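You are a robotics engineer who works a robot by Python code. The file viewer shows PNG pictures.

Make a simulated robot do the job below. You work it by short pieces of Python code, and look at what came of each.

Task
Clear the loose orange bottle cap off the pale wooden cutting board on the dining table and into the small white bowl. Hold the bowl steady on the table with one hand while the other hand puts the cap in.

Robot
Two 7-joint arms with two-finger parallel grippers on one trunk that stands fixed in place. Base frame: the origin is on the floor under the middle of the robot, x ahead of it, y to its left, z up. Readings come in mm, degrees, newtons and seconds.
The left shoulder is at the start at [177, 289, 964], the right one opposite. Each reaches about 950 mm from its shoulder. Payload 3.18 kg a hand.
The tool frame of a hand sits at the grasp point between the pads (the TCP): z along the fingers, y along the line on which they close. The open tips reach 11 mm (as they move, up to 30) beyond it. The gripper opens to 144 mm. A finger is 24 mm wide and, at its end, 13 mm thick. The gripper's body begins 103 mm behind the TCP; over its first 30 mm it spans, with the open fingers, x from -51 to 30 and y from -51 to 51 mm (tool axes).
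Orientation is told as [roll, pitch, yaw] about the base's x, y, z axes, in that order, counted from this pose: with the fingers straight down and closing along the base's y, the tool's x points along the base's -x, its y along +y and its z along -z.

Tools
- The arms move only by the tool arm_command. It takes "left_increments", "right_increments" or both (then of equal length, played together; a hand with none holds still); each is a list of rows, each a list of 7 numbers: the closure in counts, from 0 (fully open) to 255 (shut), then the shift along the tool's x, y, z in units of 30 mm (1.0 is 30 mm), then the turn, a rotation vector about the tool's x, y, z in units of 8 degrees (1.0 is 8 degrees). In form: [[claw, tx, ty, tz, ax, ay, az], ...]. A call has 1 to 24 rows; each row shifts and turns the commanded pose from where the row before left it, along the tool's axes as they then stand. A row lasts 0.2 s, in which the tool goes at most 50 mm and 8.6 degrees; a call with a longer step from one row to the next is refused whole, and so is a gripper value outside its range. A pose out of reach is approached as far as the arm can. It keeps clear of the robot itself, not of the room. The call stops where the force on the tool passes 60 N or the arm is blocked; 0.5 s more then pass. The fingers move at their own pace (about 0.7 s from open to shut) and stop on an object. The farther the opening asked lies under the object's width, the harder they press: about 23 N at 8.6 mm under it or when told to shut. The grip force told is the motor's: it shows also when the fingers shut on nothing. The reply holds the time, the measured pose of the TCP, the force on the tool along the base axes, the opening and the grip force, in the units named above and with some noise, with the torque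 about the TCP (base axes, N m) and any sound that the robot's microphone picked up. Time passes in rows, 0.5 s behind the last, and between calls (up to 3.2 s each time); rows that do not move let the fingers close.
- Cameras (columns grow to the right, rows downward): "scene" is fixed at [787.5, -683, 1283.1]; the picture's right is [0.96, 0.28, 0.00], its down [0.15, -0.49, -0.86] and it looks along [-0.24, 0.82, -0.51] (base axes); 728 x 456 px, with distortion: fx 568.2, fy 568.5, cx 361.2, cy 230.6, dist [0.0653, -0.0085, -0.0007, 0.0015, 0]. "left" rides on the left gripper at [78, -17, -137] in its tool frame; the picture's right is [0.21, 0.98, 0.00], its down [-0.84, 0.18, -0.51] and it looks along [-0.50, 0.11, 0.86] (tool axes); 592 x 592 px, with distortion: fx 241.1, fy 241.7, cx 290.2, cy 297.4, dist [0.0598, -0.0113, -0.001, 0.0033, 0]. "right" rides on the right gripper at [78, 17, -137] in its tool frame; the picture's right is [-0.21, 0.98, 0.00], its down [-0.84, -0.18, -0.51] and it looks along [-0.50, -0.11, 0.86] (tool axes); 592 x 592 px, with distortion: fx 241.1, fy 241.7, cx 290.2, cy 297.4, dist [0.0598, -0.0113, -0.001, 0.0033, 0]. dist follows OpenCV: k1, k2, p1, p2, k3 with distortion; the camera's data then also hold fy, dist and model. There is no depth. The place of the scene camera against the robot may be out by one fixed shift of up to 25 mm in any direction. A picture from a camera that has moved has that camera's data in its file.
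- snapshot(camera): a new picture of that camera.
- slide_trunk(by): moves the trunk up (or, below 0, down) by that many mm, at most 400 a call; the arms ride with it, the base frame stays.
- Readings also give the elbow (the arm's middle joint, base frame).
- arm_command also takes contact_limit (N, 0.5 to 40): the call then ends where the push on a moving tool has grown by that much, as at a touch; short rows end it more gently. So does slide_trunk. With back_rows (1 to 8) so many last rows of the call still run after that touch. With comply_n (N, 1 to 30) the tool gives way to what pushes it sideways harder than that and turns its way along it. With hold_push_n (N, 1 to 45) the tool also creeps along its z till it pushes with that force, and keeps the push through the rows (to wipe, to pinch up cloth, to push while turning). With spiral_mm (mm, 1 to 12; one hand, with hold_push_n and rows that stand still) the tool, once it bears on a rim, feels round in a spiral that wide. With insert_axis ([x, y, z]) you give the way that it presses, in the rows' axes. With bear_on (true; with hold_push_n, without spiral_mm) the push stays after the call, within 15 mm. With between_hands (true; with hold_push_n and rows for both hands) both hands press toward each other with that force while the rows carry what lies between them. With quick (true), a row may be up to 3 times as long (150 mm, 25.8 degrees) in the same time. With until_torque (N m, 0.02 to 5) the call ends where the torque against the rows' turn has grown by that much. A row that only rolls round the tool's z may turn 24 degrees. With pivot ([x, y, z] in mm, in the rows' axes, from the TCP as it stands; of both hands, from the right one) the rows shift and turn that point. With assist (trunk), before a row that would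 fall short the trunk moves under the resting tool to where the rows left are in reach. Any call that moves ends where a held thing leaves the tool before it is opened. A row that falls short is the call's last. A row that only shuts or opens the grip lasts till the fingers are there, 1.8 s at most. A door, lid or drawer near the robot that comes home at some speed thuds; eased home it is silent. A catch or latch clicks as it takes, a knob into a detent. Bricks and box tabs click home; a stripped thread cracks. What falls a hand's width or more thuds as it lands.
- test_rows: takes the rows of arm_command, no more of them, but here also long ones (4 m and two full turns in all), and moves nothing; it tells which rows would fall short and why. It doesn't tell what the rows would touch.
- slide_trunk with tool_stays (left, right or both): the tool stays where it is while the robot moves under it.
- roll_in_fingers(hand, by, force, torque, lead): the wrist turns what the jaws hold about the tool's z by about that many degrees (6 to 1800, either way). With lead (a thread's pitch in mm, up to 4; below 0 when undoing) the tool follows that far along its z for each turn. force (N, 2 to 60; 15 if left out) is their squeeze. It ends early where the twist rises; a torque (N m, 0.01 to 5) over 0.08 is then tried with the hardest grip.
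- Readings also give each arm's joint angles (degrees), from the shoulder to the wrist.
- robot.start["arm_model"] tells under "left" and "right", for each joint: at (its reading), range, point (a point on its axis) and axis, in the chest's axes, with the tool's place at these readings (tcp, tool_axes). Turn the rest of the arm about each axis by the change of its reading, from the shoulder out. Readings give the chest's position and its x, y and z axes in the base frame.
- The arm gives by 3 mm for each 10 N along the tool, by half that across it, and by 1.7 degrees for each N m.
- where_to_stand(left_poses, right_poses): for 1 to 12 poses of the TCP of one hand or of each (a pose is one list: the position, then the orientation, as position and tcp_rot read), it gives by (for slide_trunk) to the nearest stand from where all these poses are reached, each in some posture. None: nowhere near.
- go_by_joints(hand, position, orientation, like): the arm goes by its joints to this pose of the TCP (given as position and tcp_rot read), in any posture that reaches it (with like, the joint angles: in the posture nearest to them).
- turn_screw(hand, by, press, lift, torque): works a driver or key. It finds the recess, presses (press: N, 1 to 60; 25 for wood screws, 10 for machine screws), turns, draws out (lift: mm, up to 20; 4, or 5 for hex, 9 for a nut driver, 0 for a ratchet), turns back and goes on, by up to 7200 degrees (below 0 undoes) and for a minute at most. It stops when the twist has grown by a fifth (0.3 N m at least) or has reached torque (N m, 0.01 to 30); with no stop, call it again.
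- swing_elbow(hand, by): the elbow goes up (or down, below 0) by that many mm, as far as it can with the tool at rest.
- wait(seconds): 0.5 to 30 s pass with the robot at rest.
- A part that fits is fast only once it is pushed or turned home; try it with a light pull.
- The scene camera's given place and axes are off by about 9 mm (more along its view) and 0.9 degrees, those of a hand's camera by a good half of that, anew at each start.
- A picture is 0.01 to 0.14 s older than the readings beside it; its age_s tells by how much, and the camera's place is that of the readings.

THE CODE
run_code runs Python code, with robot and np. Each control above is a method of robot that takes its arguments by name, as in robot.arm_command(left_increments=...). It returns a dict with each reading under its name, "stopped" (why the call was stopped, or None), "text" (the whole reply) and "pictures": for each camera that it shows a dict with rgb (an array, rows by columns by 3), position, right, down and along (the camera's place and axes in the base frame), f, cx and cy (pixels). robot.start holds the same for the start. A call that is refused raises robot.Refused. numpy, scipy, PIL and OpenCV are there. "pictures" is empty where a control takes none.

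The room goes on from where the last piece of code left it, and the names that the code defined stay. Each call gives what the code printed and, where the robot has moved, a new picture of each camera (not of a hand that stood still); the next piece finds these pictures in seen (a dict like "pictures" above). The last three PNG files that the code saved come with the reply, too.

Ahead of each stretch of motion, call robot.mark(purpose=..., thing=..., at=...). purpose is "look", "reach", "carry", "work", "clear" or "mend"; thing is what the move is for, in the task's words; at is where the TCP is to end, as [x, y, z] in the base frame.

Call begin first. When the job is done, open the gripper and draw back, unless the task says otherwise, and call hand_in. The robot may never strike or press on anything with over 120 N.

Request:
begin()

```text
The code runs in /workdir/runs/start0.
time: 0.0
left_position: [391.7, 148.9, 1075.2]
left_tcp_rot: [-0.1, 0.0, 0.1]
left_ft_force: [0.6, 0.0, 0.2]
left_torque: [-0.02, -0.01, 0.01]
left_opening: 143.8
left_grasp_force: 0.1
left_joint angles: [169.1, 31.4, -67.2, 112.0, -94.4, 143.6, -138.1]
left_elbow: [417.5, 452.1, 1181.4]
right_position: [441.0, -225.4, 1011.0]
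right_tcp_rot: [0.0, 0.2, 0.0]
right_ft_force: [0.0, 0.5, 0.2]
right_torque: [-0.01, 0.01, 0.04]
right_opening: 143.6
right_grasp_force: 0.1
right_joint angles: [163.4, 46.4, -73.5, 120.4, -101.4, 142.3, -149.7]
right_elbow: [397.4, -530.6, 1122.6]
trunk travel left (down, up): [-57.0, 313.0]
chest position: [161.3, 0.1, 975.4]
chest axes: [[0.7795, 0.0, -0.6264], [0.0, 1.0, 0.0], [0.6264, 0.0, 0.7795]]
at 0 s; pictures: scene, right, left
```

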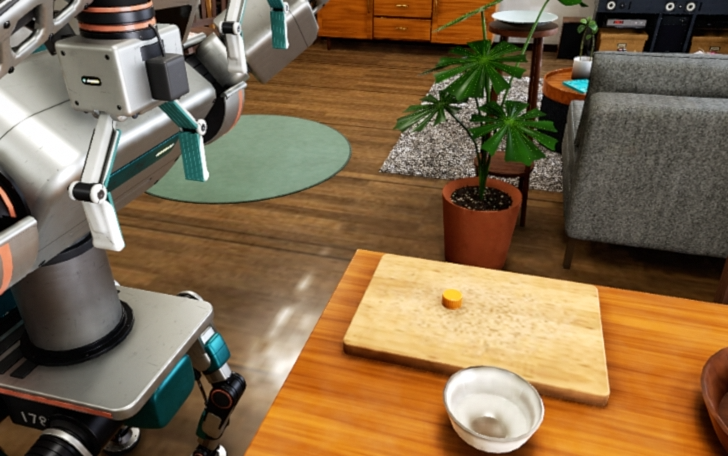

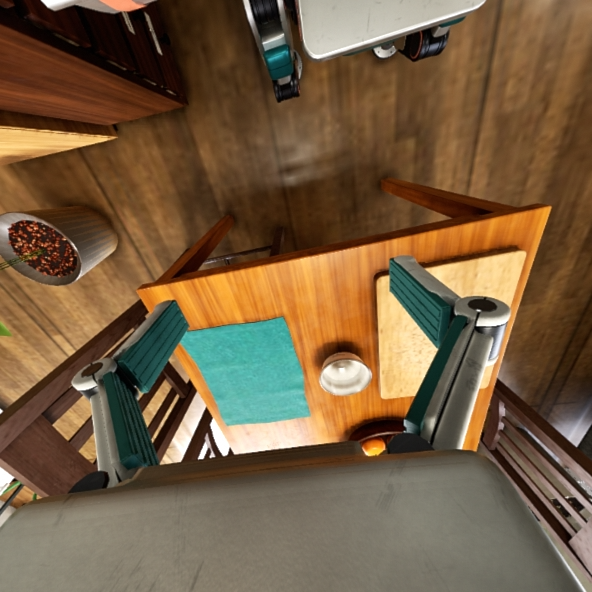

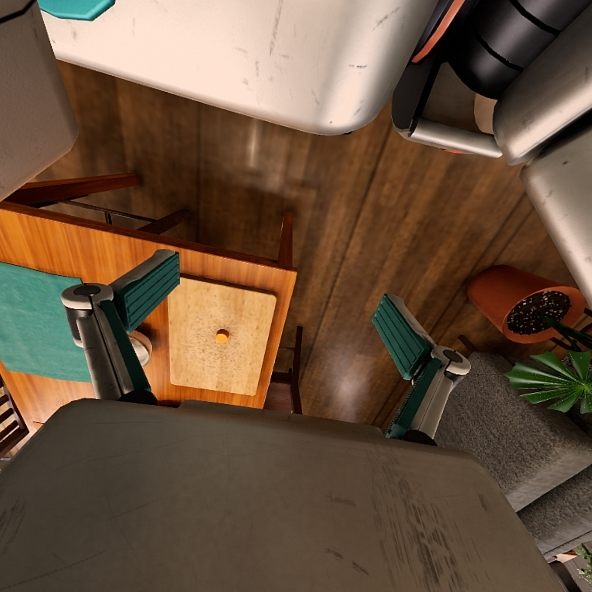

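```python
import cv2, json
from PIL import Image
S=robot.start
print(S.keys())
for k,p in S['pictures'].items():
    print(k,{a:(b if a!='rgb' else b.shape) for a,b in p.items()})
print(S['arm_model'])
def up(p,box,s,name):
    im=Image.fromarray(p['rgb'].astype(np.uint8)).crop(box)
    im=im.resize((im.width*s,im.height*s),Image.BICUBIC); im.save(name)
up(S['pictures']['scene'],(330,236,630,456),4,'a.png')
up(S['pictures']['right'],(280,220,560,470),4,'b.png')
up(S['pictures']['left'],(100,240,320,420),5,'c.png')
```

```text
dict_keys(['stopped', 'text', 'time', 'left_position', 'left_tcp_rot', 'left_ft_force', 'left_torque', 'left_opening', 'left_grasp_force', 'left_joint angles', 'left_elbow', 'right_position', 'right_tcp_rot', 'right_ft_force', 'right_torque', 'right_opening', 'right_grasp_force', 'right_joint angles', 'right_elbow', 'trunk travel left (down, up)', 'chest position', 'chest axes', 'pictures', 'arm_model'])
scene {'position': array([ 787.5, -683. , 1283.1]), 'right': array([0.959 , 0.2836, 0.    ]), 'down': array([ 0.1453, -0.4914, -0.8587]), 'along': array([-0.2435,  0.8235, -0.5124]), 'f': 568.2, 'cx': 361.2, 'cy': 230.6, 'fy': 568.5, 'dist': array([ 0.0653, -0.0085, -0.0007,  0.0015,  0.    ]), 'model': 'radial', 'age_s': 0.025, 'rgb': (456, 728, 3)}
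right {'position': array([ 362.9, -208.6, 1146.8]), 'right': array([2.093e-01, 9.778e-01, 5.000e-04]), 'down': array([ 0.8436, -0.1808,  0.5057]), 'along': array([ 0.4946, -0.1055, -0.8627]), 'f': 241.1, 'cx': 290.2, 'cy': 297.4, 'fy': 241.7, 'dist': array([ 0.0598, -0.0113, -0.001 ,  0.0033,  0.    ]), 'model': 'radial', 'age_s': 0.041, 'rgb': (592, 592, 3)}
left {'position': array([ 316.2,  133.5, 1210.8]), 'right': array([-0.2107,  0.9775, -0.0016]), 'down': array([0.8429, 0.1826, 0.5061]), 'along': array([ 0.495 ,  0.1054, -0.8625]), 'f': 241.1, 'cx': 290.2, 'cy': 297.4, 'fy': 241.7, 'dist': array([ 0.0598, -0.0113, -0.001 ,  0.0033,  0.    ]), 'model': 'radial', 'age_s': 0.031, 'rgb': (592, 592, 3)}
{'left': {'at': [169.11, 31.44, -67.19, 112.03, -94.4, 143.65, -138.14], 'range': [[-66.0, 170.0], [-23.0, 147.0], [-147.0, 147.0], [2.0, 144.0], [-164.0, 164.0], [-164.0, 164.0], [-172.0, 172.0]], 'point': [[20.0, 215.6, 0.0], [20.0, 288.6, 0.0], [37.6, 345.5, 91.5], [69.6, 453.9, 322.0], [35.5, 360.3, 373.3], [-39.7, 149.1, 417.0], [-5.3, 149.0, 374.1]], 'axis': [[0.0, -1.0, 0.0], [-0.982, 0.0, 0.1889], [-0.1612, -0.5216, -0.8378], [0.9434, -0.3307, 0.0244], [0.3291, 0.9247, -0.1913], [0.1371, 0.6472, 0.7499], [-0.6257, 0.0015, 0.7801]], 'slides': [False, False, False, False, False, False, False], 'tcp': [117.4, 148.7, 221.2], 'tool_axes': [[-0.7801, -0.0026, -0.6257], [-0.0011, 1.0, -0.0028], [0.6257, -0.0015, -0.7801]]}, 'right': {'at': [163.38, 46.37, -73.5, 120.4, -101.37, 142.33, -149.74], 'range': [[-66.0, 170.0], [-23.0, 147.0], [-147.0, 147.0], [2.0, 144.0], [-164.0, 164.0], [-164.0, 164.0], [-172.0, 172.0]], 'point': [[20.0, -215.6, 0.0], [20.0, -288.6, 0.0], [41.6, -367.6, 72.2], [89.5, -531.4, 264.0], [76.1, -439.7, 326.9], [38.8, -225.6, 397.5], [73.2, -225.6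, 354.6]], 'axis': [[0.0, -1.0, 0.0], [0.9582, 0.0, -0.286], [0.1974, -0.7239, 0.6611], [-0.9776, -0.196, 0.0772], [-0.1634, 0.9369, 0.3091], [-0.0277, 0.7479, -0.6632], [0.6256, 0.0001, -0.7802]], 'slides': [False, False, False, False, False, False, False], 'tcp': [195.8, -225.6, 201.7], 'tool_axes': [[-0.7801, -0.0002, -0.6256], [-0.0002, 1.0, -0.0001], [0.6256, 0.0001, -0.7802]]}}
at 0 s; pictures: a.png, b.png, c.png
```

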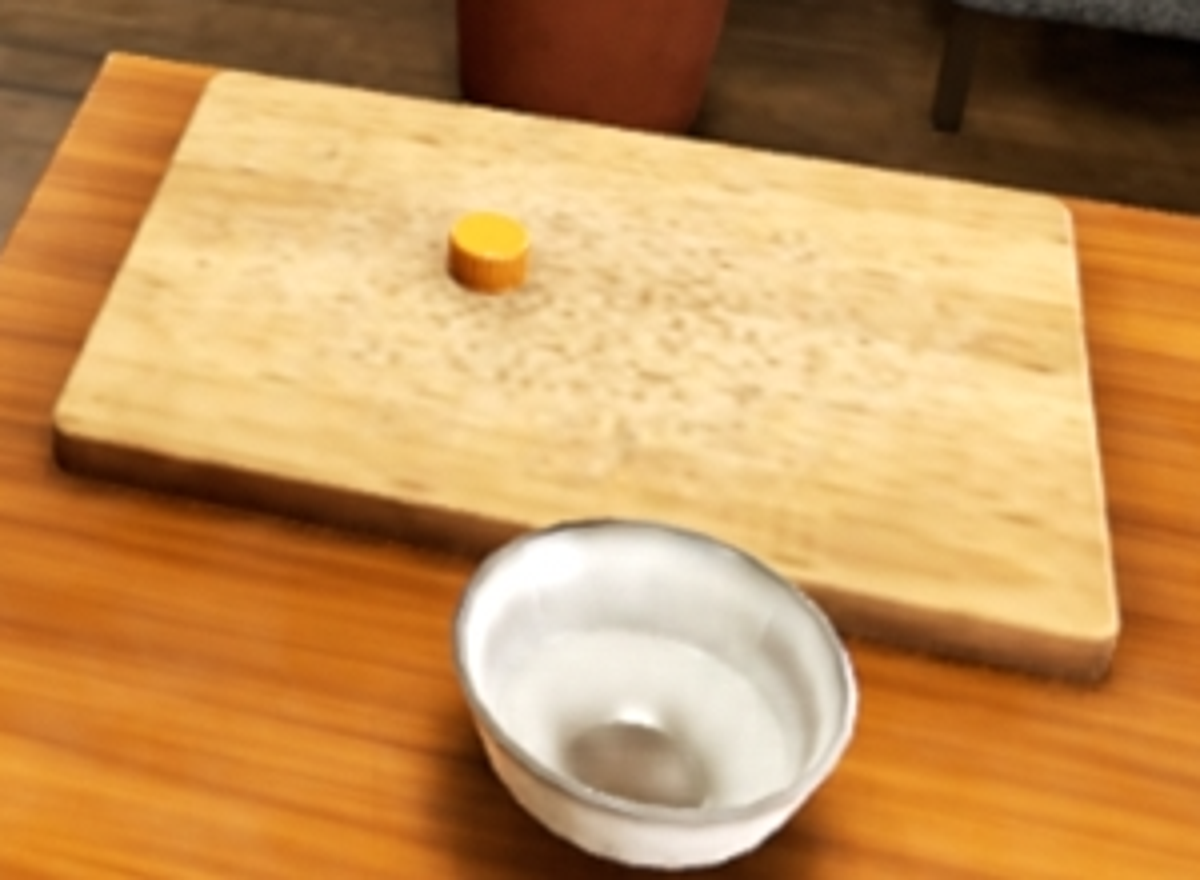

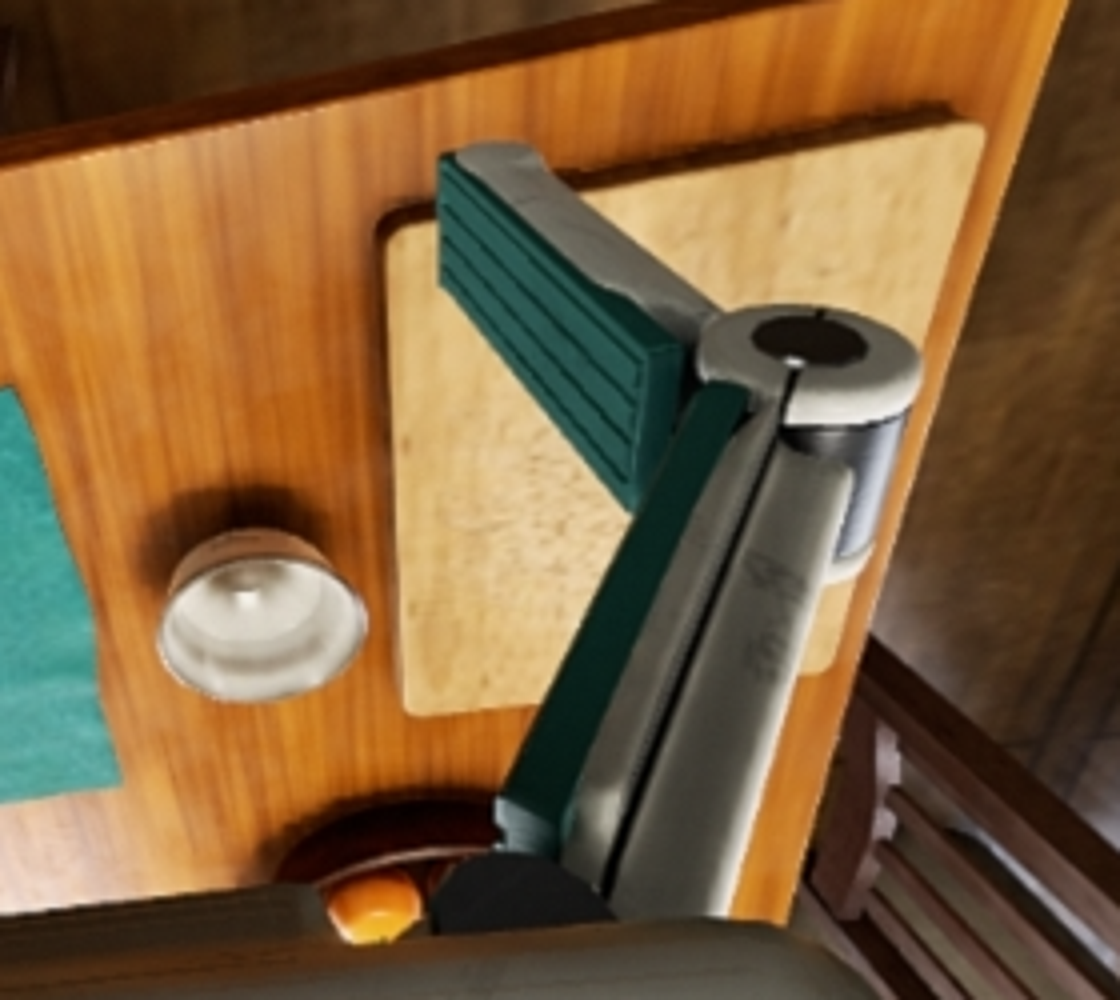

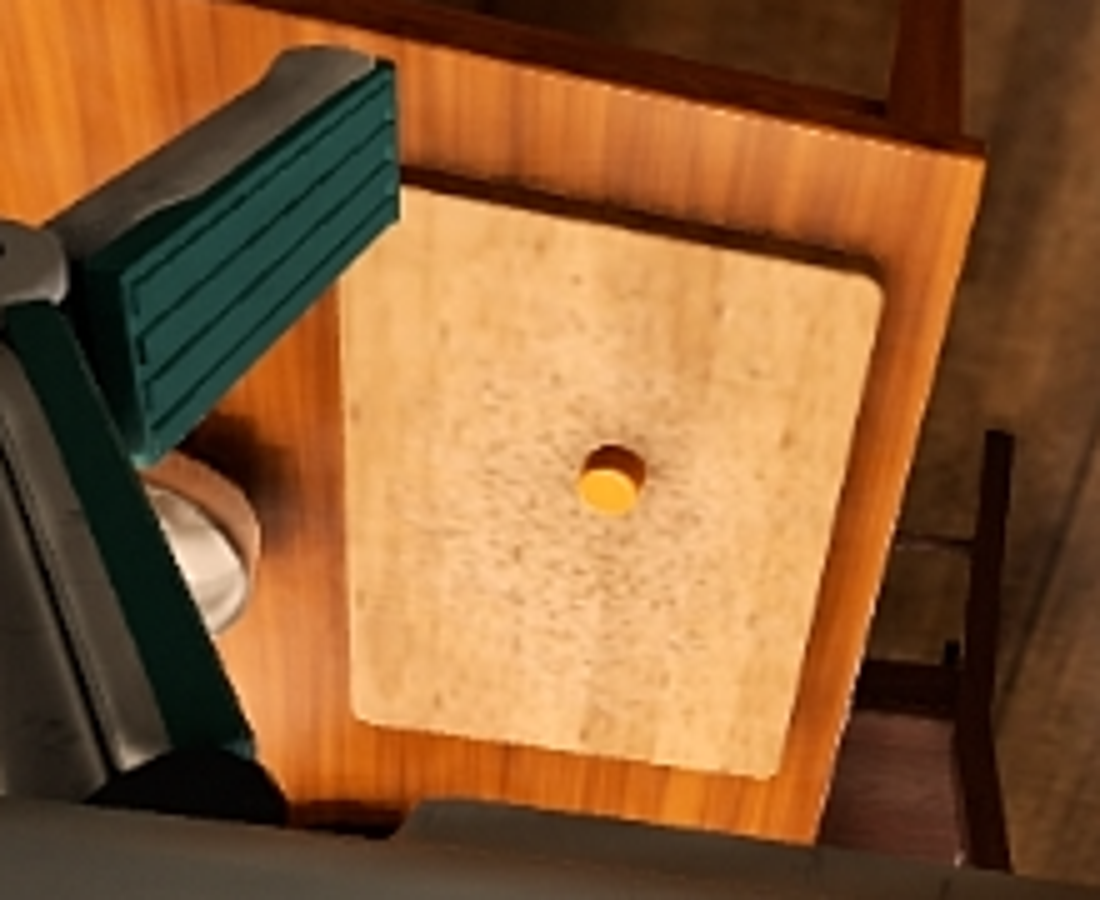

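```python
from scipy.spatial.transform import Rotation as Rot
from scipy.optimize import least_squares
def ray(p,uv):
    K=np.array([[p['f'],0,p['cx']],[0,p['fy'],p['cy']],[0,0,1]])
    n=cv2.undistortPoints(np.array([[uv]],float),K,np.array(p['dist']))[0,0]
    d=n[0]*p['right']+n[1]*p['down']+p['along']
    return np.array(p['position'],float),d/np.linalg.norm(d)
def proj(p,X):
    X=np.atleast_2d(X)-p['position']
    c=np.stack([X@p['right'],X@p['down'],X@p['along']],1)
    K=np.array([[p['f'],0,p['cx']],[0,p['fy'],p['cy']],[0,0,1]])
    return cv2.projectPoints(c,np.zeros(3),np.zeros(3),K,np.array(p['dist']))[0][:,0]
def tri(obs):
    A=np.zeros((3,3));b=np.zeros(3);rs=[ray(*o) for o in obs]
    for o,d in rs:
        M=np.eye(3)-np.outer(d,d);A+=M;b+=M@o
    X=np.linalg.solve(A,b)
    return X.round(1),[round(float(np.linalg.norm(np.cross(X-o,d))),1) for o,d in rs]
def onz(p,uv,z):
    o,d=ray(p,uv);return o+d*(z-o[2])/d[2]
P0=S['pictures'];sc,ri,le=P0['scene'],P0['right'],P0['left']
a=lambda x,y:(330+(x+.5)/4-.5,236+(y+.5)/4-.5)
b=lambda x,y:(280+(x+.5)/4-.5,220+(y+.5)/4-.5)
c=lambda x,y:(100+(x+.5)/5-.5,240+(y+.5)/5-.5)
print('cap top',tri([(sc,a(490,235)),(le,c(608,490))]))
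print('table corner',tri([(sc,a(110,54)),(le,c(985,157)),(ri,(551,206))]))
print('board near left',tri([(sc,a(215,68)),(le,c(888,278)),(ri,b(990,117))]))
print('board far right',tri([(sc,a(1120,643)),(le,c(352,722)),(ri,b(403,718))]))
print('board near right',tri([(sc,a(48,425)),(ri,b(384,228))]))
print('board far left',tri([(sc,a(1072,198)),(le,c(775,781))]))
print('bowl rim centre',tri([(sc,a(655,672)),(ri,b(263,628))]))
```

```text
cap top (array([725.6,  45.3, 744. ]), [6.2, 6.2])
table corner (array([530.4, 190.3, 705.8]), [10.6, 5.9, 5.0])
board near left (array([589.3, 157. , 728.1]), [9.4, 6.2, 4.3])
board far right (array([946.1, -91.2, 728.6]), [5.4, 5.9, 5.4])
board near right (array([587.6, -95.8, 731. ]), [3.9, 3.9])
board far left (array([944.1, 157.6, 728.8]), [4.4, 4.4])
bowl rim centre (array([ 803.8, -180.4,  765. ]), [4.3, 4.3])
at 0 s; pictures: none, as the robot has not moved
```

```python
up(sc,(430,356,560,456),9,'a.png')
up(ri,(305,335,385,410),13,'b.png')
up(sc,(40,0,320,270),4,'c.png')
```

```text
at 0 s; pictures: a.png, b.png, c.png
```

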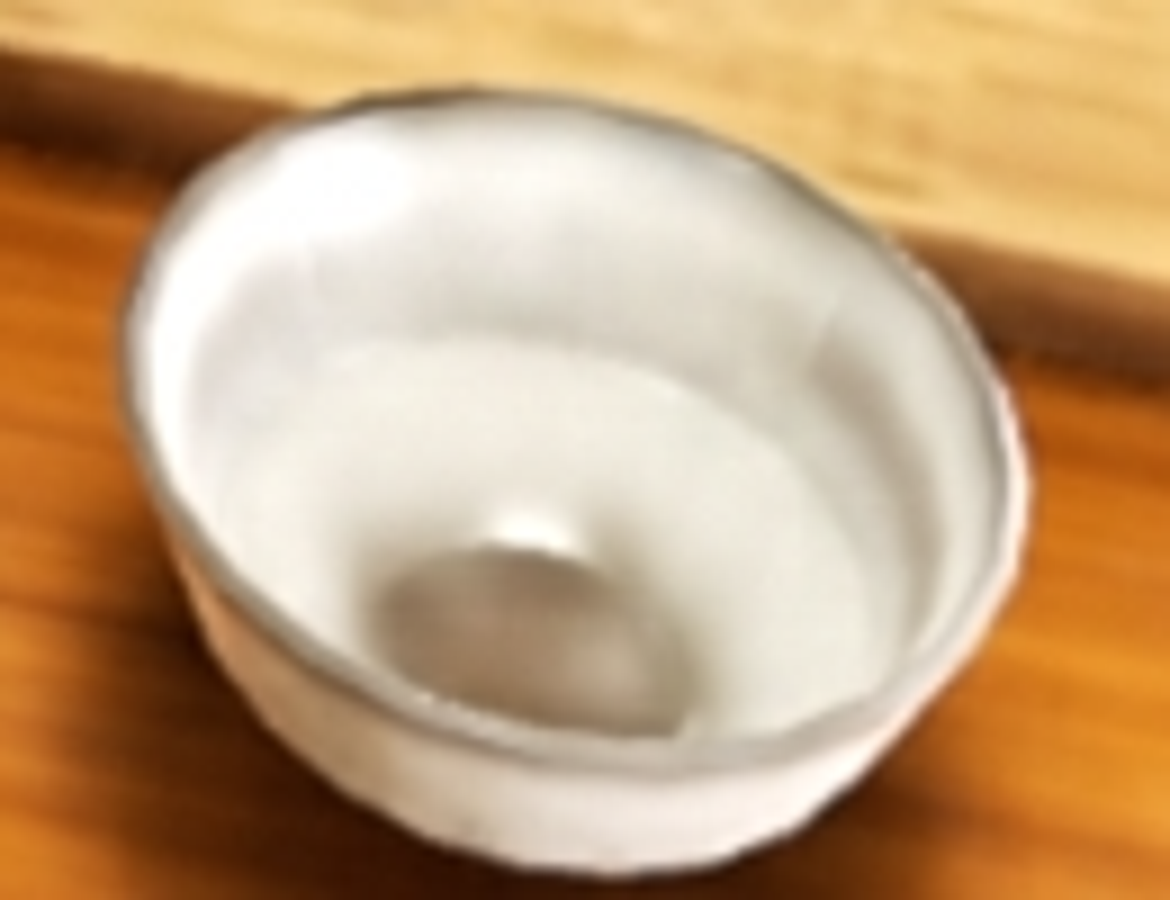

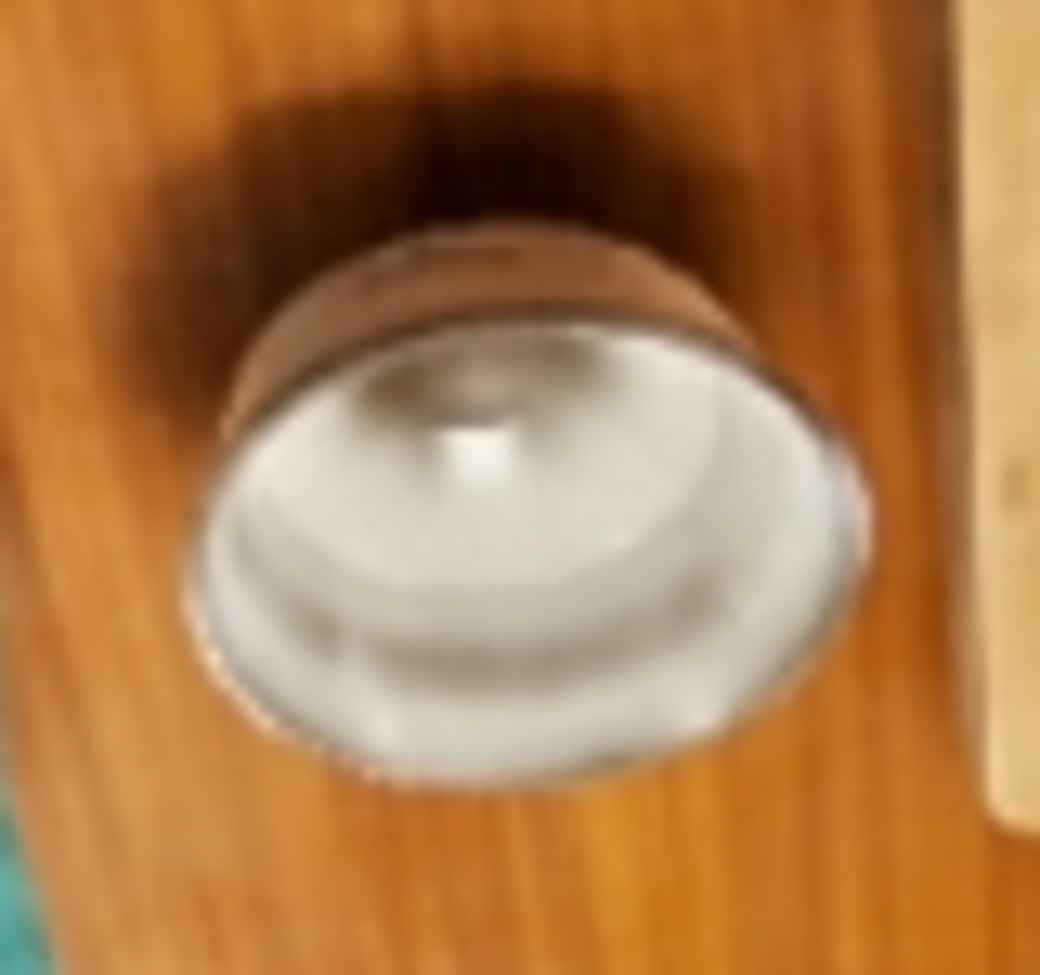

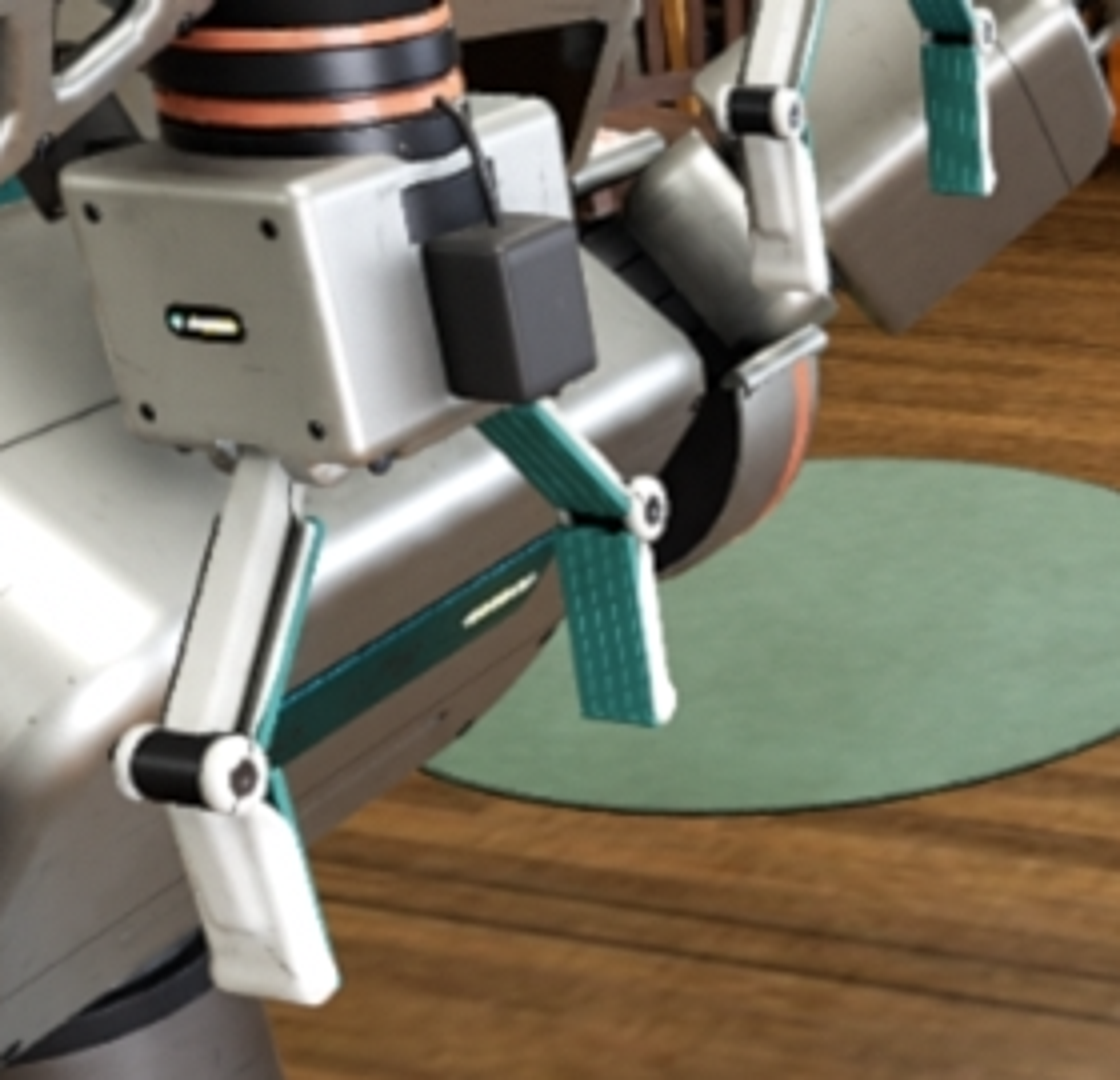

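```python
R0=np.diag([-1.,1,-1])
def Rm(rpy): return Rot.from_euler('xyz',rpy,degrees=True).as_matrix()@R0
def rpy(R): return Rot.from_matrix(R@R0.T).as_euler('xyz',degrees=True)
def Z(x0,y0,s): return lambda x,y:(x0+(x+.5)/s-.5,y0+(y+.5)/s-.5)
def corr(p,q):
    A=np.stack([p['right'],p['down'],p['along']],1)
    A2=A@Rot.from_rotvec(np.radians(q[3:])).as_matrix()
    r=dict(p);r['position']=np.array(p['position'])+A@q[:3];r['right'],r['down'],r['along']=A2.T
    return r
def toolpt(rd,h,v): return np.array(rd[h+'_position'])+Rm(rd[h+'_tcp_rot'])@np.array(v,float)
z3=Z(40,0,4)
known=[('scene',sc,z3(620,722),toolpt(S,'right',[0,72,11])),('scene',sc,z3(957,195),toolpt(S,'left',[0,72,11])),
 ('right',ri,b(441,218),toolpt(S,'right',[0,72,11])),('left',le,c(398,138),toolpt(S,'left',[0,-72,11])),
 ('right',ri,(182.5,313),toolpt(S,'right',[0,-72,11])),('left',le,(378.5,306),toolpt(S,'left',[0,72,11]))]
for n,p,uv,X in known: print(n,uv,proj(p,X))
pts={'cap':[('scene',sc,a(490,235)),('left',le,c(608,490))],
'tc':[('scene',sc,a(110,54)),('left',le,c(985,157)),('right',ri,(551,206))],
'bnl':[('scene',sc,a(215,68)),('left',le,c(888,278)),('right',ri,b(990,117))],
'bfr':[('scene',sc,a(1120,643)),('left',le,c(352,722)),('right',ri,b(403,718))],
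'bnr':[('scene',sc,a(48,425)),('right',ri,b(384,228))],
'bfl':[('scene',sc,a(1072,198)),('left',le,c(775,781))]}
za=Z(430,356,9);zb=Z(305,335,13)
rim=[('scene',sc,[za(*t) for t in [(118,350),(160,220),(290,122),(480,86),(700,128),(880,225),(985,350),(1032,490),(990,610),(860,745),(660,782),(450,750),(280,660),(165,520)]]),
('right',ri,[zb(*t) for t in [(183,600),(215,480),(330,360),(530,303),(720,335),(840,435),(872,530),(820,660),(690,750),(500,790),(340,770),(230,700)]])]
def bundle():
    names=list(pts);ci={'scene':0,'left':1,'right':2}
    x0=np.r_[np.zeros(18),804,-180,765,58,np.concatenate([tri([(p,uv) for _,p,uv in pts[k]])[0] for k in names])]
    sig=np.r_[[13]*3,[.6]*3,[3]*3,[.35]*3,[3]*3,[.35]*3]
    def f(x):
        C=lambda n,p:corr(p,x[6*ci[n]:6*ci[n]+6])
        r=[x[:18]/sig]
        for n,p,uv,X in known: r.append((proj(C(n,p),X)[0]-uv)/(1.5 if n=='scene' else 2.5))
        for i,k in enumerate(names):
            for n,p,uv in pts[k]: r.append((proj(C(n,p),x[22+3*i:25+3*i])[0]-uv)/.7)
        zs=np.array([x[24+3*names.index(k)] for k in ['bnl','bfr','bnr','bfl']]);r.append((zs-zs.mean())/.5)
        for n,p,uvs in rim:
            cc=C(n,p);r.append(np.array([np.linalg.norm(onz(cc,uv,x[20])[:2]-x[18:20])-x[21] for uv in uvs])/1.5)
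        return np.concatenate(r)
    s=least_squares(f,x0);x=s.x
    sd=np.sqrt(np.diag(np.linalg.inv(s.jac.T@s.jac)))
    print('cost',s.cost,len(s.fun));print(x[:18].reshape(3,6).round(2));print('rim',x[18:22].round(1),sd[18:22].round(1))
    for i,k in enumerate(names):print(k,x[22+3*i:25+3*i].round(1),sd[22+3*i:25+3*i].round(1))
    return {n:x[6*i:6*i+6] for n,i in ci.items()},x[18:22],{k:x[22+3*i:25+3*i] for i,k in enumerate(names)}
Q,RIM,PT=bundle()
scc=corr(sc,Q['scene'])
print('cap dia',np.linalg.norm(onz(scc,a(449,232),PT['cap'][2])-onz(scc,a(531,238),PT['cap'][2])))
print(onz(scc,a(488,294),PT['bnl'][2]),onz(scc,a(490,260),PT['cap'][2]))
```

```text
scene (194.625, 180.125) [[205.03242261 172.63289045]]
scene (278.875, 48.375) [[287.16376066  41.94572885]]
right (389.875, 274.125) [[398.1843998  269.09032235]]
left (179.2, 267.2) [[180.7529611  265.28967311]]
right (182.5, 313) [[192.24016173 308.05024292]]
left (378.5, 306) [[388.69469418 304.75382111]]
cost 11.484764486938758 90
[[ 9.34 -3.49 -0.72  0.3   0.16  0.52]
 [ 3.52 -0.85 -4.31  0.02 -0.02 -0.01]
 [ 4.68 -2.88  1.43 -0.01  0.25 -0.11]]
rim [ 808.2 -172.   765.6   58.8] [3.9 1.9 3.3 0.6]
cap [730.8  49.9 745.7] [3.3 2.5 3.3]
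tc [532.  198.  706.8] [2.2 2.7 3.7]
bnl [591.5 164.2 728.2] [2.4 2.5 3.4]
bfr [950.4 -85.9 728.1] [5.2 2.5 3.4]
bnr [591.  -84.5 728.3] [2.2 1.7 3.4]
bfl [952.4 162.8 728.3] [5.2 3.6 3.4]
cap dia 31.689776266205268
[733.3679079   35.39341243 728.24555541] [733.06986031  34.06266294 745.73641177]
at 0 s; pictures: none, as the robot has not moved
```

```python
from scipy.spatial.transform import Slerp
from scipy.spatial import cKDTree
def ony(p,uv,y):
    o,d=ray(p,uv);return o+d*(y-o[1])/d[1]
Rr=Rm(S['right_tcp_rot']);pr=np.array(S['right_position'])
for t in [(135,440),(355,462),(295,185),(62,175)]: print('body',(Rr.T@(ony(scc,z3(*t),pr[1]-51)-pr)).round())
for t in [(450,392),(522,402),(500,238),(425,245)]: print('box',(Rr.T@(ony(scc,z3(*t),pr[1]-18)-pr)).round())
def ori(tilt,yaw): return Rm([0,-tilt,yaw])
def boxpts(lo,hi,st=6):
    g=np.meshgrid(*[np.linspace(l,h,max(2,int((h-l)/st)+1)) for l,h in zip(lo,hi)]);return np.stack([x.ravel() for x in g],1)
def hand(op):
    h=op/2;tip=30 if op<70 else 20
    L=[boxpts([-55,-53,-175],[35,53,-103]),boxpts([-85,-22,-165],[-50,22,-110]),boxpts([30,-42,-175],[105,42,-120]),boxpts([-48,-48,-300],[48,48,-175])]
    for s in(1,-1):
        L.append(boxpts([-12,h,tip-50],[12,h+14,tip],4)*[1,s,1]);L.append(boxpts([-16,h,tip-66],[16,h+24,tip-46],4)*[1,s,1])
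        for u in np.linspace(0,1,12): L.append((boxpts([-12,-12,-3],[12,12,3])+(1-u)*np.array([0,h+12,tip-56])+u*np.array([0,28,-105]))*[1,s,1])
    return np.vstack(L)
B=RIM[:3].copy()
for rt,ry,lt,ly in [(55,45,25,-55),(60,50,25,-60),(55,55,30,-60),(60,55,30,-60),(60,60,25,-60),(55,65,25,-55),(60,40,30,-65)]:
    Ra=ori(rt,ry);La=ori(lt,ly)
    A=hand(118)@Ra.T+B;pl=B+[0,0,-38]-La[:,2]*28;Bp=hand(42)@La.T+pl
    print(rt,ry,lt,ly,'gap',cKDTree(A).query(Bp)[0].min().round(),'right lowest',A[:,2].min().round(),'left wrist dist',np.linalg.norm(pl-La[:,2]*251-[177,289,964]).round(),
      robot.where_to_stand(left_poses=[[*pl,0,-lt,ly],[720,60,760,0,-lt,ly]],right_poses=[[*B,0,-rt,ry]]*2)['text'])
```

```text
body [  27.  -51. -110.]
body [ -29.  -51. -111.]
body [ -30.  -51. -168.]
body [  26.  -51. -166.]
box [ -31.  -18. -116.]
box [ -49.  -18. -116.]
box [ -52.  -18. -152.]
box [ -33.  -18. -149.]
55 45 25 -55 gap 1.0 right lowest 744.0 left wrist dist 671.0 by: None
60 50 25 -60 gap 2.0 right lowest 735.0 left wrist dist 676.0 by: None
55 55 30 -60 gap 0.0 right lowest 744.0 left wrist dist 656.0 by: 0.0
60 55 30 -60 gap 1.0 right lowest 735.0 left wrist dist 656.0 by: 0.0
60 60 25 -60 gap 1.0 right lowest 735.0 left wrist dist 676.0 by: None
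55 65 25 -55 gap 1.0 right lowest 744.0 left wrist dist 671.0 by: None
60 40 30 -65 gap 1.0 right lowest 735.0 left wrist dist 663.0 by: 0.0
at 0 s; pictures: scene
```

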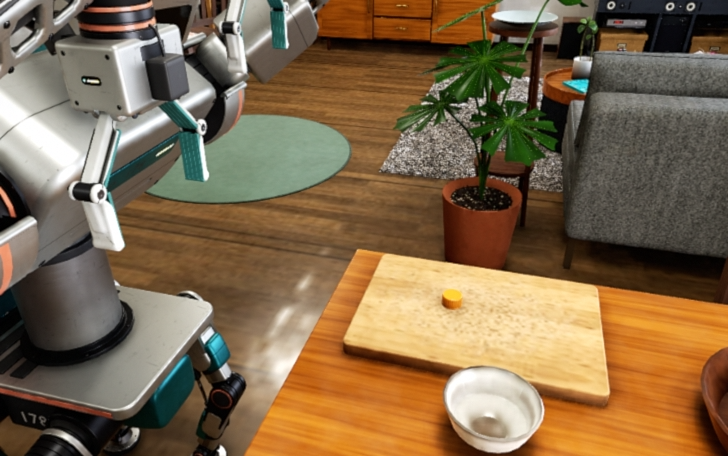

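```python
def hand(op):
    h=op/2;tip=30 if op<70 else 20
    L=[boxpts([-31,-52,-170],[31,52,-103]),boxpts([-52,-20,-155],[-30,20,-113]),boxpts([30,-42,-175],[100,42,-125]),boxpts([-42,-42,-300],[42,42,-170])]
    for s in(1,-1):
        L.append(boxpts([-12,h,tip-50],[12,h+14,tip],4)*[1,s,1]);L.append(boxpts([-16,h,tip-66],[16,h+22,tip-46],4)*[1,s,1])
        for u in np.linspace(0,1,12): L.append((boxpts([-12,-10,-3],[12,10,3])+(1-u)*np.array([0,h+11,tip-56])+u*np.array([0,30,-105]))*[1,s,1])
    return np.vstack(L)
for rt,ry,lt,ly in [(55,55,30,-60),(60,55,30,-60),(60,70,30,-60),(60,80,30,-55),(65,70,30,-60),(65,80,35,-55),(60,80,35,-55),(60,90,30,-50),(60,90,35,-50),(55,90,35,-45),(60,70,35,-65)]:
    Ra=ori(rt,ry);La=ori(lt,ly)
    ha,hb=hand(118),hand(42);A=ha@Ra.T+B;pl=B+[0,0,-38]-La[:,2]*28;Bp=hb@La.T+pl
    d,i=cKDTree(A).query(Bp);j=d.argmin()
    print(rt,ry,lt,ly,'gap',d[j].round(),ha[i[j]].round(),hb[j].round(),
      robot.where_to_stand(left_poses=[[*pl,0,-lt,ly],[720,60,760,0,-lt,ly]],right_poses=[[*B,0,-rt,ry]]*2)['text'])
```

```text
55 55 30 -60 gap 1.0 [ -4.  59. -26.] [ 12. -42. -43.] by: 0.0
60 55 30 -60 gap 1.0 [-12.  63. -26.] [ 12. -41. -51.] by: 0.0
60 70 30 -60 gap 1.0 [-8. 59. -9.] [ 12. -42. -36.] by: 0.0
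60 80 30 -55 gap 1.0 [-12.  59.  -5.] [ 12. -42. -37.] by: 0.0
65 70 30 -60 gap 1.0 [-8. 59. -9.] [ 12. -42. -36.] by: 0.0
65 80 35 -55 gap 0.0 [-8. 64. -1.] [ 12. -43. -36.] by: 0.0
60 80 35 -55 gap 1.0 [-12.  59.   3.] [ 12. -35. -37.] by: 0.0
60 90 30 -50 gap 1.0 [-8. 59. -1.] [ 12. -43. -32.] by: 0.0
60 90 35 -50 gap 0.0 [-12.  59.  -1.] [  6. -42. -36.] by: 0.0
55 90 35 -45 gap 1.0 [ 8. 59.  3.] [ 16. -43. -20.] by: 0.0
60 70 35 -65 gap 1.0 [-12.  59.   3.] [ 12. -35. -37.] by: 0.0
at 0 s; pictures: scene
```

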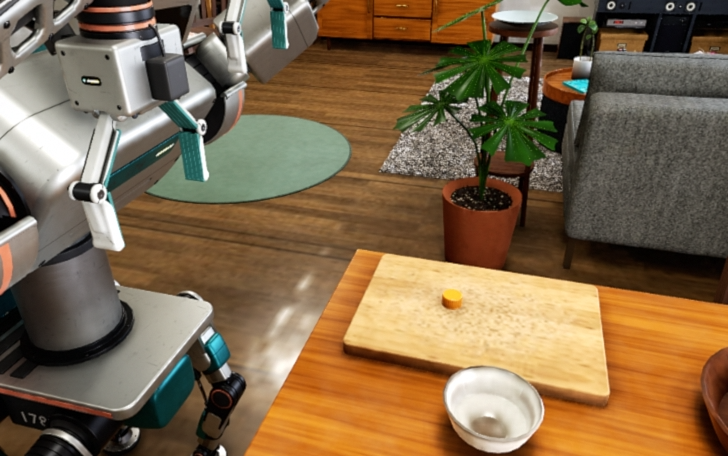

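```python
def onplane_tool(p,uv,rd,h,ax,val):
    R=Rm(rd[h+'_tcp_rot']);t=np.array(rd[h+'_position']);o,d=ray(p,uv);o=R.T@(o-t);d=R.T@d
    return (o+d*(val-o[ax])/d[ax]).round(1)
ric=corr(ri,Q['right'])
for nm,t in [('kn centre',(808,340)),('kn out',(922,360)),('kn in',(698,345)),('pad root',(648,348)),('tip',(441,155)),('tip out',(538,150))]:
    print(nm,onplane_tool(ric,b(*t),S,'right',0,15 if 'kn' in nm else 11))
for nm,t in [('kn centre',(652,510)),('kn top',(645,476)),('kn bot',(655,543)),('near kn',(243,778)),('near kn top',(238,738)),('near kn bot',(245,812))]:
    print(nm,onplane_tool(scc,z3(*t),S,'right',0,-15))
print(onplane_tool(scc,z3(115,760),S,'right',1,-83),onplane_tool(scc,z3(243,778),S,'right',1,-83))
# bowl profile: circles centred on the bowl axis
def circ(p,uvs):
    s=least_squares(lambda x:[np.linalg.norm(onz(pp,uv,x[0])[:2]-B[:2])-x[1] for pp,uv in zip(p,uvs)],[730,40]);return s.x.round(1),s.fun.round(1)
u=[za(*t) for t in [(365,615),(420,565),(520,548),(620,580),(700,680),(680,730)]];print('floor',circ([scc]*len(u),u))
u=[za(*t) for t in [(330,355),(450,337),(600,355),(720,410),(820,510),(870,620)]];print('mid',circ([scc]*len(u),u))
```

```text
kn centre [ 15.   82.4 -53.2]
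kn out [ 15.   88.1 -58.4]
kn in [ 15.   73.9 -51.4]
pad root [ 11.   72.8 -45.5]
tip [11.  71.3 10.4]
tip out [11.  83.5  5.6]
kn centre [-15.   81.4 -51.9]
kn top [-15.   80.6 -62. ]
kn bot [-15.   80.3 -42.6]
near kn [-15.  -91.2 -52.4]
near kn top [-15.  -89.5 -61.1]
near kn bot [-15.  -93.1 -45.1]
[ 25.4 -83.  -47.2] [ -7.4 -83.  -47.3]
floor (array([715.1,  22. ]), array([ 0.2, -0.8, -0.5,  0.6,  1.5, -0.9]))
mid (array([733.2,  43.2]), array([ 1.7, -0.2, -0.3, -0.2, -0.9, -0.1]))
at 0 s; pictures: none, as the robot has not moved
```

```python
def hand(op):
    h=op/2;tip=30 if op<70 else 20
    L=[boxpts([-31,-52,-170],[31,52,-103]),boxpts([-52,-20,-155],[-30,20,-113]),boxpts([30,-42,-175],[100,42,-125]),boxpts([-42,-42,-300],[42,42,-170])]
    for s in(1,-1):
        L.append(boxpts([-12,h,tip-56],[12,h+13.5,tip],3)*[1,s,1])
        L.append(np.array([[x,h+10+10.5*np.cos(t),tip-63.5+10.5*np.sin(t)] for x in np.linspace(-16,16,9) for t in np.linspace(0,6.28,20)])*[1,s,1])
        for u in np.linspace(0,1,12): L.append((boxpts([-12,-9,-3],[12,9,3])+(1-u)*np.array([0,h+10,tip-63])+u*np.array([0,32,-110]))*[1,s,1])
    return np.vstack(L)
def bowlpts(B):
    pr=np.array([[0,-50.5],[22,-50.5],[33,-43],[43,-32.5],[50,-17],[55,0],[59,0]]);s=np.linspace(0,6,60)
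    r=np.interp(s,range(7),pr[:,0]);z=np.interp(s,range(7),pr[:,1]);t=np.linspace(0,2*np.pi,150)
    return np.array([[ri_*np.cos(k),ri_*np.sin(k),zi] for ri_,zi in zip(r,z) for k in t])+B
bt=cKDTree(bowlpts(B))
for rt,ry,lt,ly in [(55,45,30,-55),(60,50,30,-55),(60,45,28,-45),(60,60,28,-45),(60,60,30,-50),(55,55,30,-45),(60,55,28,-40)]:
  for fw in (4,9):
    Ra=ori(rt,ry);La=ori(lt,ly);f=np.array([np.cos(np.radians(ly)),np.sin(np.radians(ly)),0])
    ha,hb=hand(118),hand(42);A=ha@Ra.T+B+[0,0,-3];pl=B+[0,0,-28]+f*fw-La[:,2]*30;Bp=hb@La.T+pl
    d,i=cKDTree(A).query(Bp);j=d.argmin();d2=bt.query(Bp)[0]
    print(rt,ry,lt,ly,fw,'gap',d[j].round(),ha[i[j]].round(),hb[j].round(),'body gap',d[hb[:,2]<-100].min().round(),'bowl',d2.min().round(),hb[d2.argmin()].round(),
      robot.where_to_stand(left_poses=[[*pl,0,-lt,ly],[*(pl+[0,0,60]),0,-lt,ly],[720,60,760,0,-lt,ly]],right_poses=[[*B,0,-rt,ry]]*3)['text'])
from scipy.interpolate import CubicSpline
def cnt(op): return float(np.clip(255*(1-op/144),0,255))
def mkrows(p0,Ra,poses,claws):
    rows=[];p=np.array(p0,float);R=Ra
    for (q,Rq),cl in zip(poses,claws):
        rows.append([float(cl),*map(float,R.T@(q-p)/30),*map(float,np.degrees(Rot.from_matrix(R.T@Rq).as_rotvec())/8)]);p,R=q,Rq
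    return rows
def bez(P,u):
    P=[np.array(x,float) for x in P]
    while len(P)>1:P=[(1-u)*x+u*y for x,y in zip(P,P[1:])]
    return P[0]
def path(rd,h,ctrl,R1,n,c0,c1=None):
    p0=np.array(rd[h+'_position'],float);Ra=Rm(rd[h+'_tcp_rot']);sl=Slerp([0,1],Rot.from_matrix([Ra,R1]))
    us=(1-np.cos(np.pi*np.arange(1,n+1)/n))/2;c1=c0 if c1 is None else c1
    return mkrows(p0,Ra,[(bez([p0]+list(ctrl),u),sl(u).as_matrix()) for u in us],[c0+(c1-c0)*u for u in us])
for rt,ry in [(60,50),(60,60),(55,45)]:
    RR=ori(rt,ry);pre=B-RR[:,2]*95
    rows=path(S,'right',[pre-RR[:,2]*110+[0,0,30],pre],RR,18,0)
    print(pre,np.abs(rows).max(0),robot.test_rows(right_increments=rows)['text'])
```

```text
55 45 30 -55 4 gap 4.0 [-12.  53. -52.] [ 12. -40. -51.] body gap 28.0 bowl 5.0 [12. 34. 30.] by: 0.0
55 45 30 -55 9 gap 6.0 [-12.  53. -52.] [ 12. -40. -51.] body gap 26.0 bowl 5.0 [ 12. -34.  30.] by: 0.0
60 50 30 -55 4 gap 5.0 [-16.  59. -42.] [ 12. -40. -50.] body gap 42.0 bowl 5.0 [12. 34. 30.] by: 0.0
60 50 30 -55 9 gap 9.0 [-16.  59. -45.] [ 12. -40. -51.] body gap 38.0 bowl 5.0 [ 12. -34.  30.] by: 0.0
60 45 28 -45 4 gap 7.0 [-12.  50. -58.] [ 12. -40. -51.] body gap 23.0 bowl 5.0 [12. 34. 30.] by: 0.0
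60 45 28 -45 9 gap 11.0 [-12.  50. -58.] [ 12. -40. -57.] body gap 21.0 bowl 5.0 [ 12. -34.  30.] by: None
60 60 28 -45 4 gap 8.0 [-12.  59. -36.] [ 16. -39. -40.] body gap 38.0 bowl 5.0 [12. 34. 30.] by: 0.0
60 60 28 -45 9 gap 11.0 [-16.  59. -45.] [ 12. -40. -51.] body gap 34.0 bowl 5.0 [ 12. -34.  30.] by: None
60 60 30 -50 4 gap 4.0 [-12.  59. -33.] [ 16. -39. -40.] body gap 46.0 bowl 5.0 [12. 34. 30.] by: 0.0
60 60 30 -50 9 gap 8.0 [-12.  59. -33.] [ 16. -39. -40.] body gap 43.0 bowl 5.0 [ 12. -34.  30.] by: 0.0
55 55 30 -45 4 gap 4.0 [-12.  53. -52.] [ 12. -40. -51.] body gap 28.0 bowl 5.0 [12. 34. 30.] by: 0.0
55 55 30 -45 9 gap 6.0 [-12.  53. -52.] [ 12. -40. -51.] body gap 26.0 bowl 5.0 [ 12. -34.  30.] by: 0.0
60 55 28 -40 4 gap 7.0 [-12.  53. -52.] [ 12. -40. -50.] body gap 28.0 bowl 5.0 [12. 34. 30.] by: None
60 55 28 -40 9 gap 11.0 [-12.  50. -58.] [ 12. -40. -51.] body gap 25.0 bowl 5.0 [ 12. -34.  30.] by: None
[ 755.31616764 -235.01125926  813.07848526] [0.         0.86350113 0.47429983 0.84490203 0.28265381 0.60982896
 0.49155004] right hand would fall short: row 11, 12, 13, 14, 15, 17 (row 11: joint 1, 7 at its end (1 is at the shoulder); short by 16.0 mm and 4.0 degrees; another posture of the arm reaches the last pose; with assist the robot looks for a place from which the rows are in reach)
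[ 767.06364889 -243.23693419  813.07848526] [0.         0.92525652 0.59717235 0.81890436 0.33879821 0.59037436
 0.58918814] right hand would fall short: row 8, 9, 10, 11, 12, 13, 14, 15, 16 (row 8: joint 1, 7 at its end (1 is at the shoulder); short by 13.0 mm and 2.0 degrees; another posture of the arm reaches the last pose; with assist the robot looks for a place from which the rows are in reach)
[ 753.17319886 -227.01359089  820.06824672] [0.         0.87639413 0.39279635 0.83031432 0.23329605 0.56701591
 0.4500737 ] right hand would fall short: row 14, 15 (row 14: joint 1, 7 at its end (1 is at the shoulder); short by 8.0 mm and 2.0 degrees; another posture of the arm reaches the last pose; with assist the robot looks for a place from which the rows are in reach)
at 0 s; pictures: scene
```

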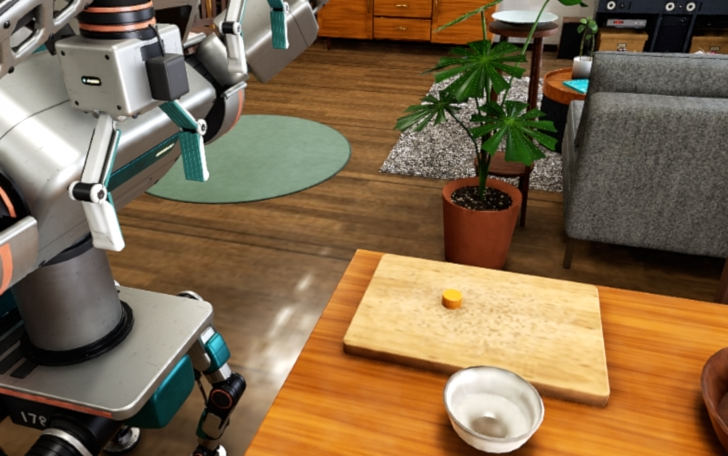

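```python
def path2(rd,h,ctrl,tilt,yaw,n,c0,c1=None,pt=1,py=1):
    p0=np.array(rd[h+'_position'],float);e0=np.array(rd[h+'_tcp_rot'],float);Ra=Rm(e0);e1=np.array([0,-tilt,yaw])
    us=(1-np.cos(np.pi*np.arange(1,n+1)/n))/2;c1=c0 if c1 is None else c1
    return mkrows(p0,Ra,[(bez([p0]+list(ctrl),u),Rm(e0+(e1-e0)*np.array([u,u**pt,u**py]))) for u in us],[c0+(c1-c0)*u for u in us])
for rt,ry in [(60,45),(60,50),(62,55),(60,60)]:
  for py in (1,1.6):
    RR=ori(rt,ry);G=B+[0,0,-4]-RR[:,2]*3;pre=G-RR[:,2]*95
    rows=path2(S,'right',[pre-RR[:,2]*60+[0,0,20],pre],rt,ry,16,0,py=py)+[[0,0,0,95/30/4,0,0,0]]*4
    print(rt,ry,py,robot.test_rows(right_increments=rows)['text'])
for lt,ly in [(30,-50),(30,-45)]:
  for py in (1,1.6):
    La=ori(lt,ly);f=np.array([np.cos(np.radians(ly)),np.sin(np.radians(ly)),0])
    g=np.r_[PT['cap'][:2],737]+f*5-La[:,2]*30;pre=g-La[:,2]*70;pl=B+[0,0,-25]+f*8-La[:,2]*30
    rows=path2(S,'left',[pre-La[:,2]*100,pre],lt,ly,14,0,140,py=py)+mkrows(pre,La,[(x,La) for x in [g,g+[0,0,70],pl-La[:,2]*75,pl-La[:,2]*35,pl]],[200]*5)
    print(lt,ly,py,robot.test_rows(left_increments=rows)['text'])
```

```text
60 45 1 every row is in reach
60 45 1.6 every row is in reach
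60 50 1 right hand would fall short: row 12, 13, 14, 15 (row 12: joint 1, 7 at its end (1 is at the shoulder); short by 9.0 mm and 3.0 degrees; another posture of the arm reaches the last pose; with assist the robot looks for a place from which the rows are in reach)
60 50 1.6 right hand would fall short: row 14, 15 (row 14: joint 1, 7 at its end (1 is at the shoulder); short by 7.0 mm and 4.0 degrees; another posture of the arm reaches the last pose; with assist the robot looks for a place from which the rows are in reach)
62 55 1 right hand would fall short: row 10, 11, 12, 13, 14, 15 (row 10: joint 1, 7 at its end (1 is at the shoulder); short by 8.0 mm and 2.0 degrees; another posture of the arm reaches the last pose; with assist the robot looks for a place from which the rows are in reach)
62 55 1.6 right hand would fall short: row 12, 13, 14, 15 (row 12: joint 1, 7 at its end (1 is at the shoulder); short by 6.0 mm and 3.0 degrees; another posture of the arm reaches the last pose; with assist the robot looks for a place from which the rows are in reach)
60 60 1 right hand would fall short: row 9, 10, 11, 12, 13, 14, 15 (row 9: joint 1, 7 at its end (1 is at the shoulder); short by 29.0 mm and 7.0 degrees; another posture of the arm reaches the last pose; with assist the robot looks for a place from which the rows are in reach)
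60 60 1.6 right hand would fall short: row 11, 12, 13, 14, 15, 16, 17, 18, 19, 20 (row 11: joint 1, 7 at its end (1 is at the shoulder); short by 10.0 mm and 4.0 degrees; another posture of the arm reaches the last pose; with assist the robot looks for a place from which the rows are in reach)
30 -50 1 left hand would fall short: row 14, 16, 17, 18, 19 (row 14: joint 7 at its end (1 is at the shoulder); short by 3.0 mm and 1.0 degrees; another posture of the arm reaches the last pose; with assist the robot looks for a place from which the rows are in reach)
30 -50 1.6 left hand would fall short: row 16, 17, 18, 19 (row 16: joint 7 at its end (1 is at the shoulder); short by 35.0 mm and 0.0 degrees; another posture of the arm reaches the last pose; with assist the robot looks for a place from which the rows are in reach)
30 -45 1 left hand would fall short: row 18, 19 (row 18: joint 7 at its end (1 is at the shoulder); short by 27.0 mm and 0.0 degrees; another posture of the arm reaches the last pose; with assist the robot looks for a place from which the rows are in reach)
30 -45 1.6 left hand would fall short: row 18, 19 (row 18: joint 7 at its end (1 is at the shoulder); short by 28.0 mm and 0.0 degrees; another posture of the arm reaches the last pose; with assist the robot looks for a place from which the rows are in reach)
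at 0 s; pictures: scene
```

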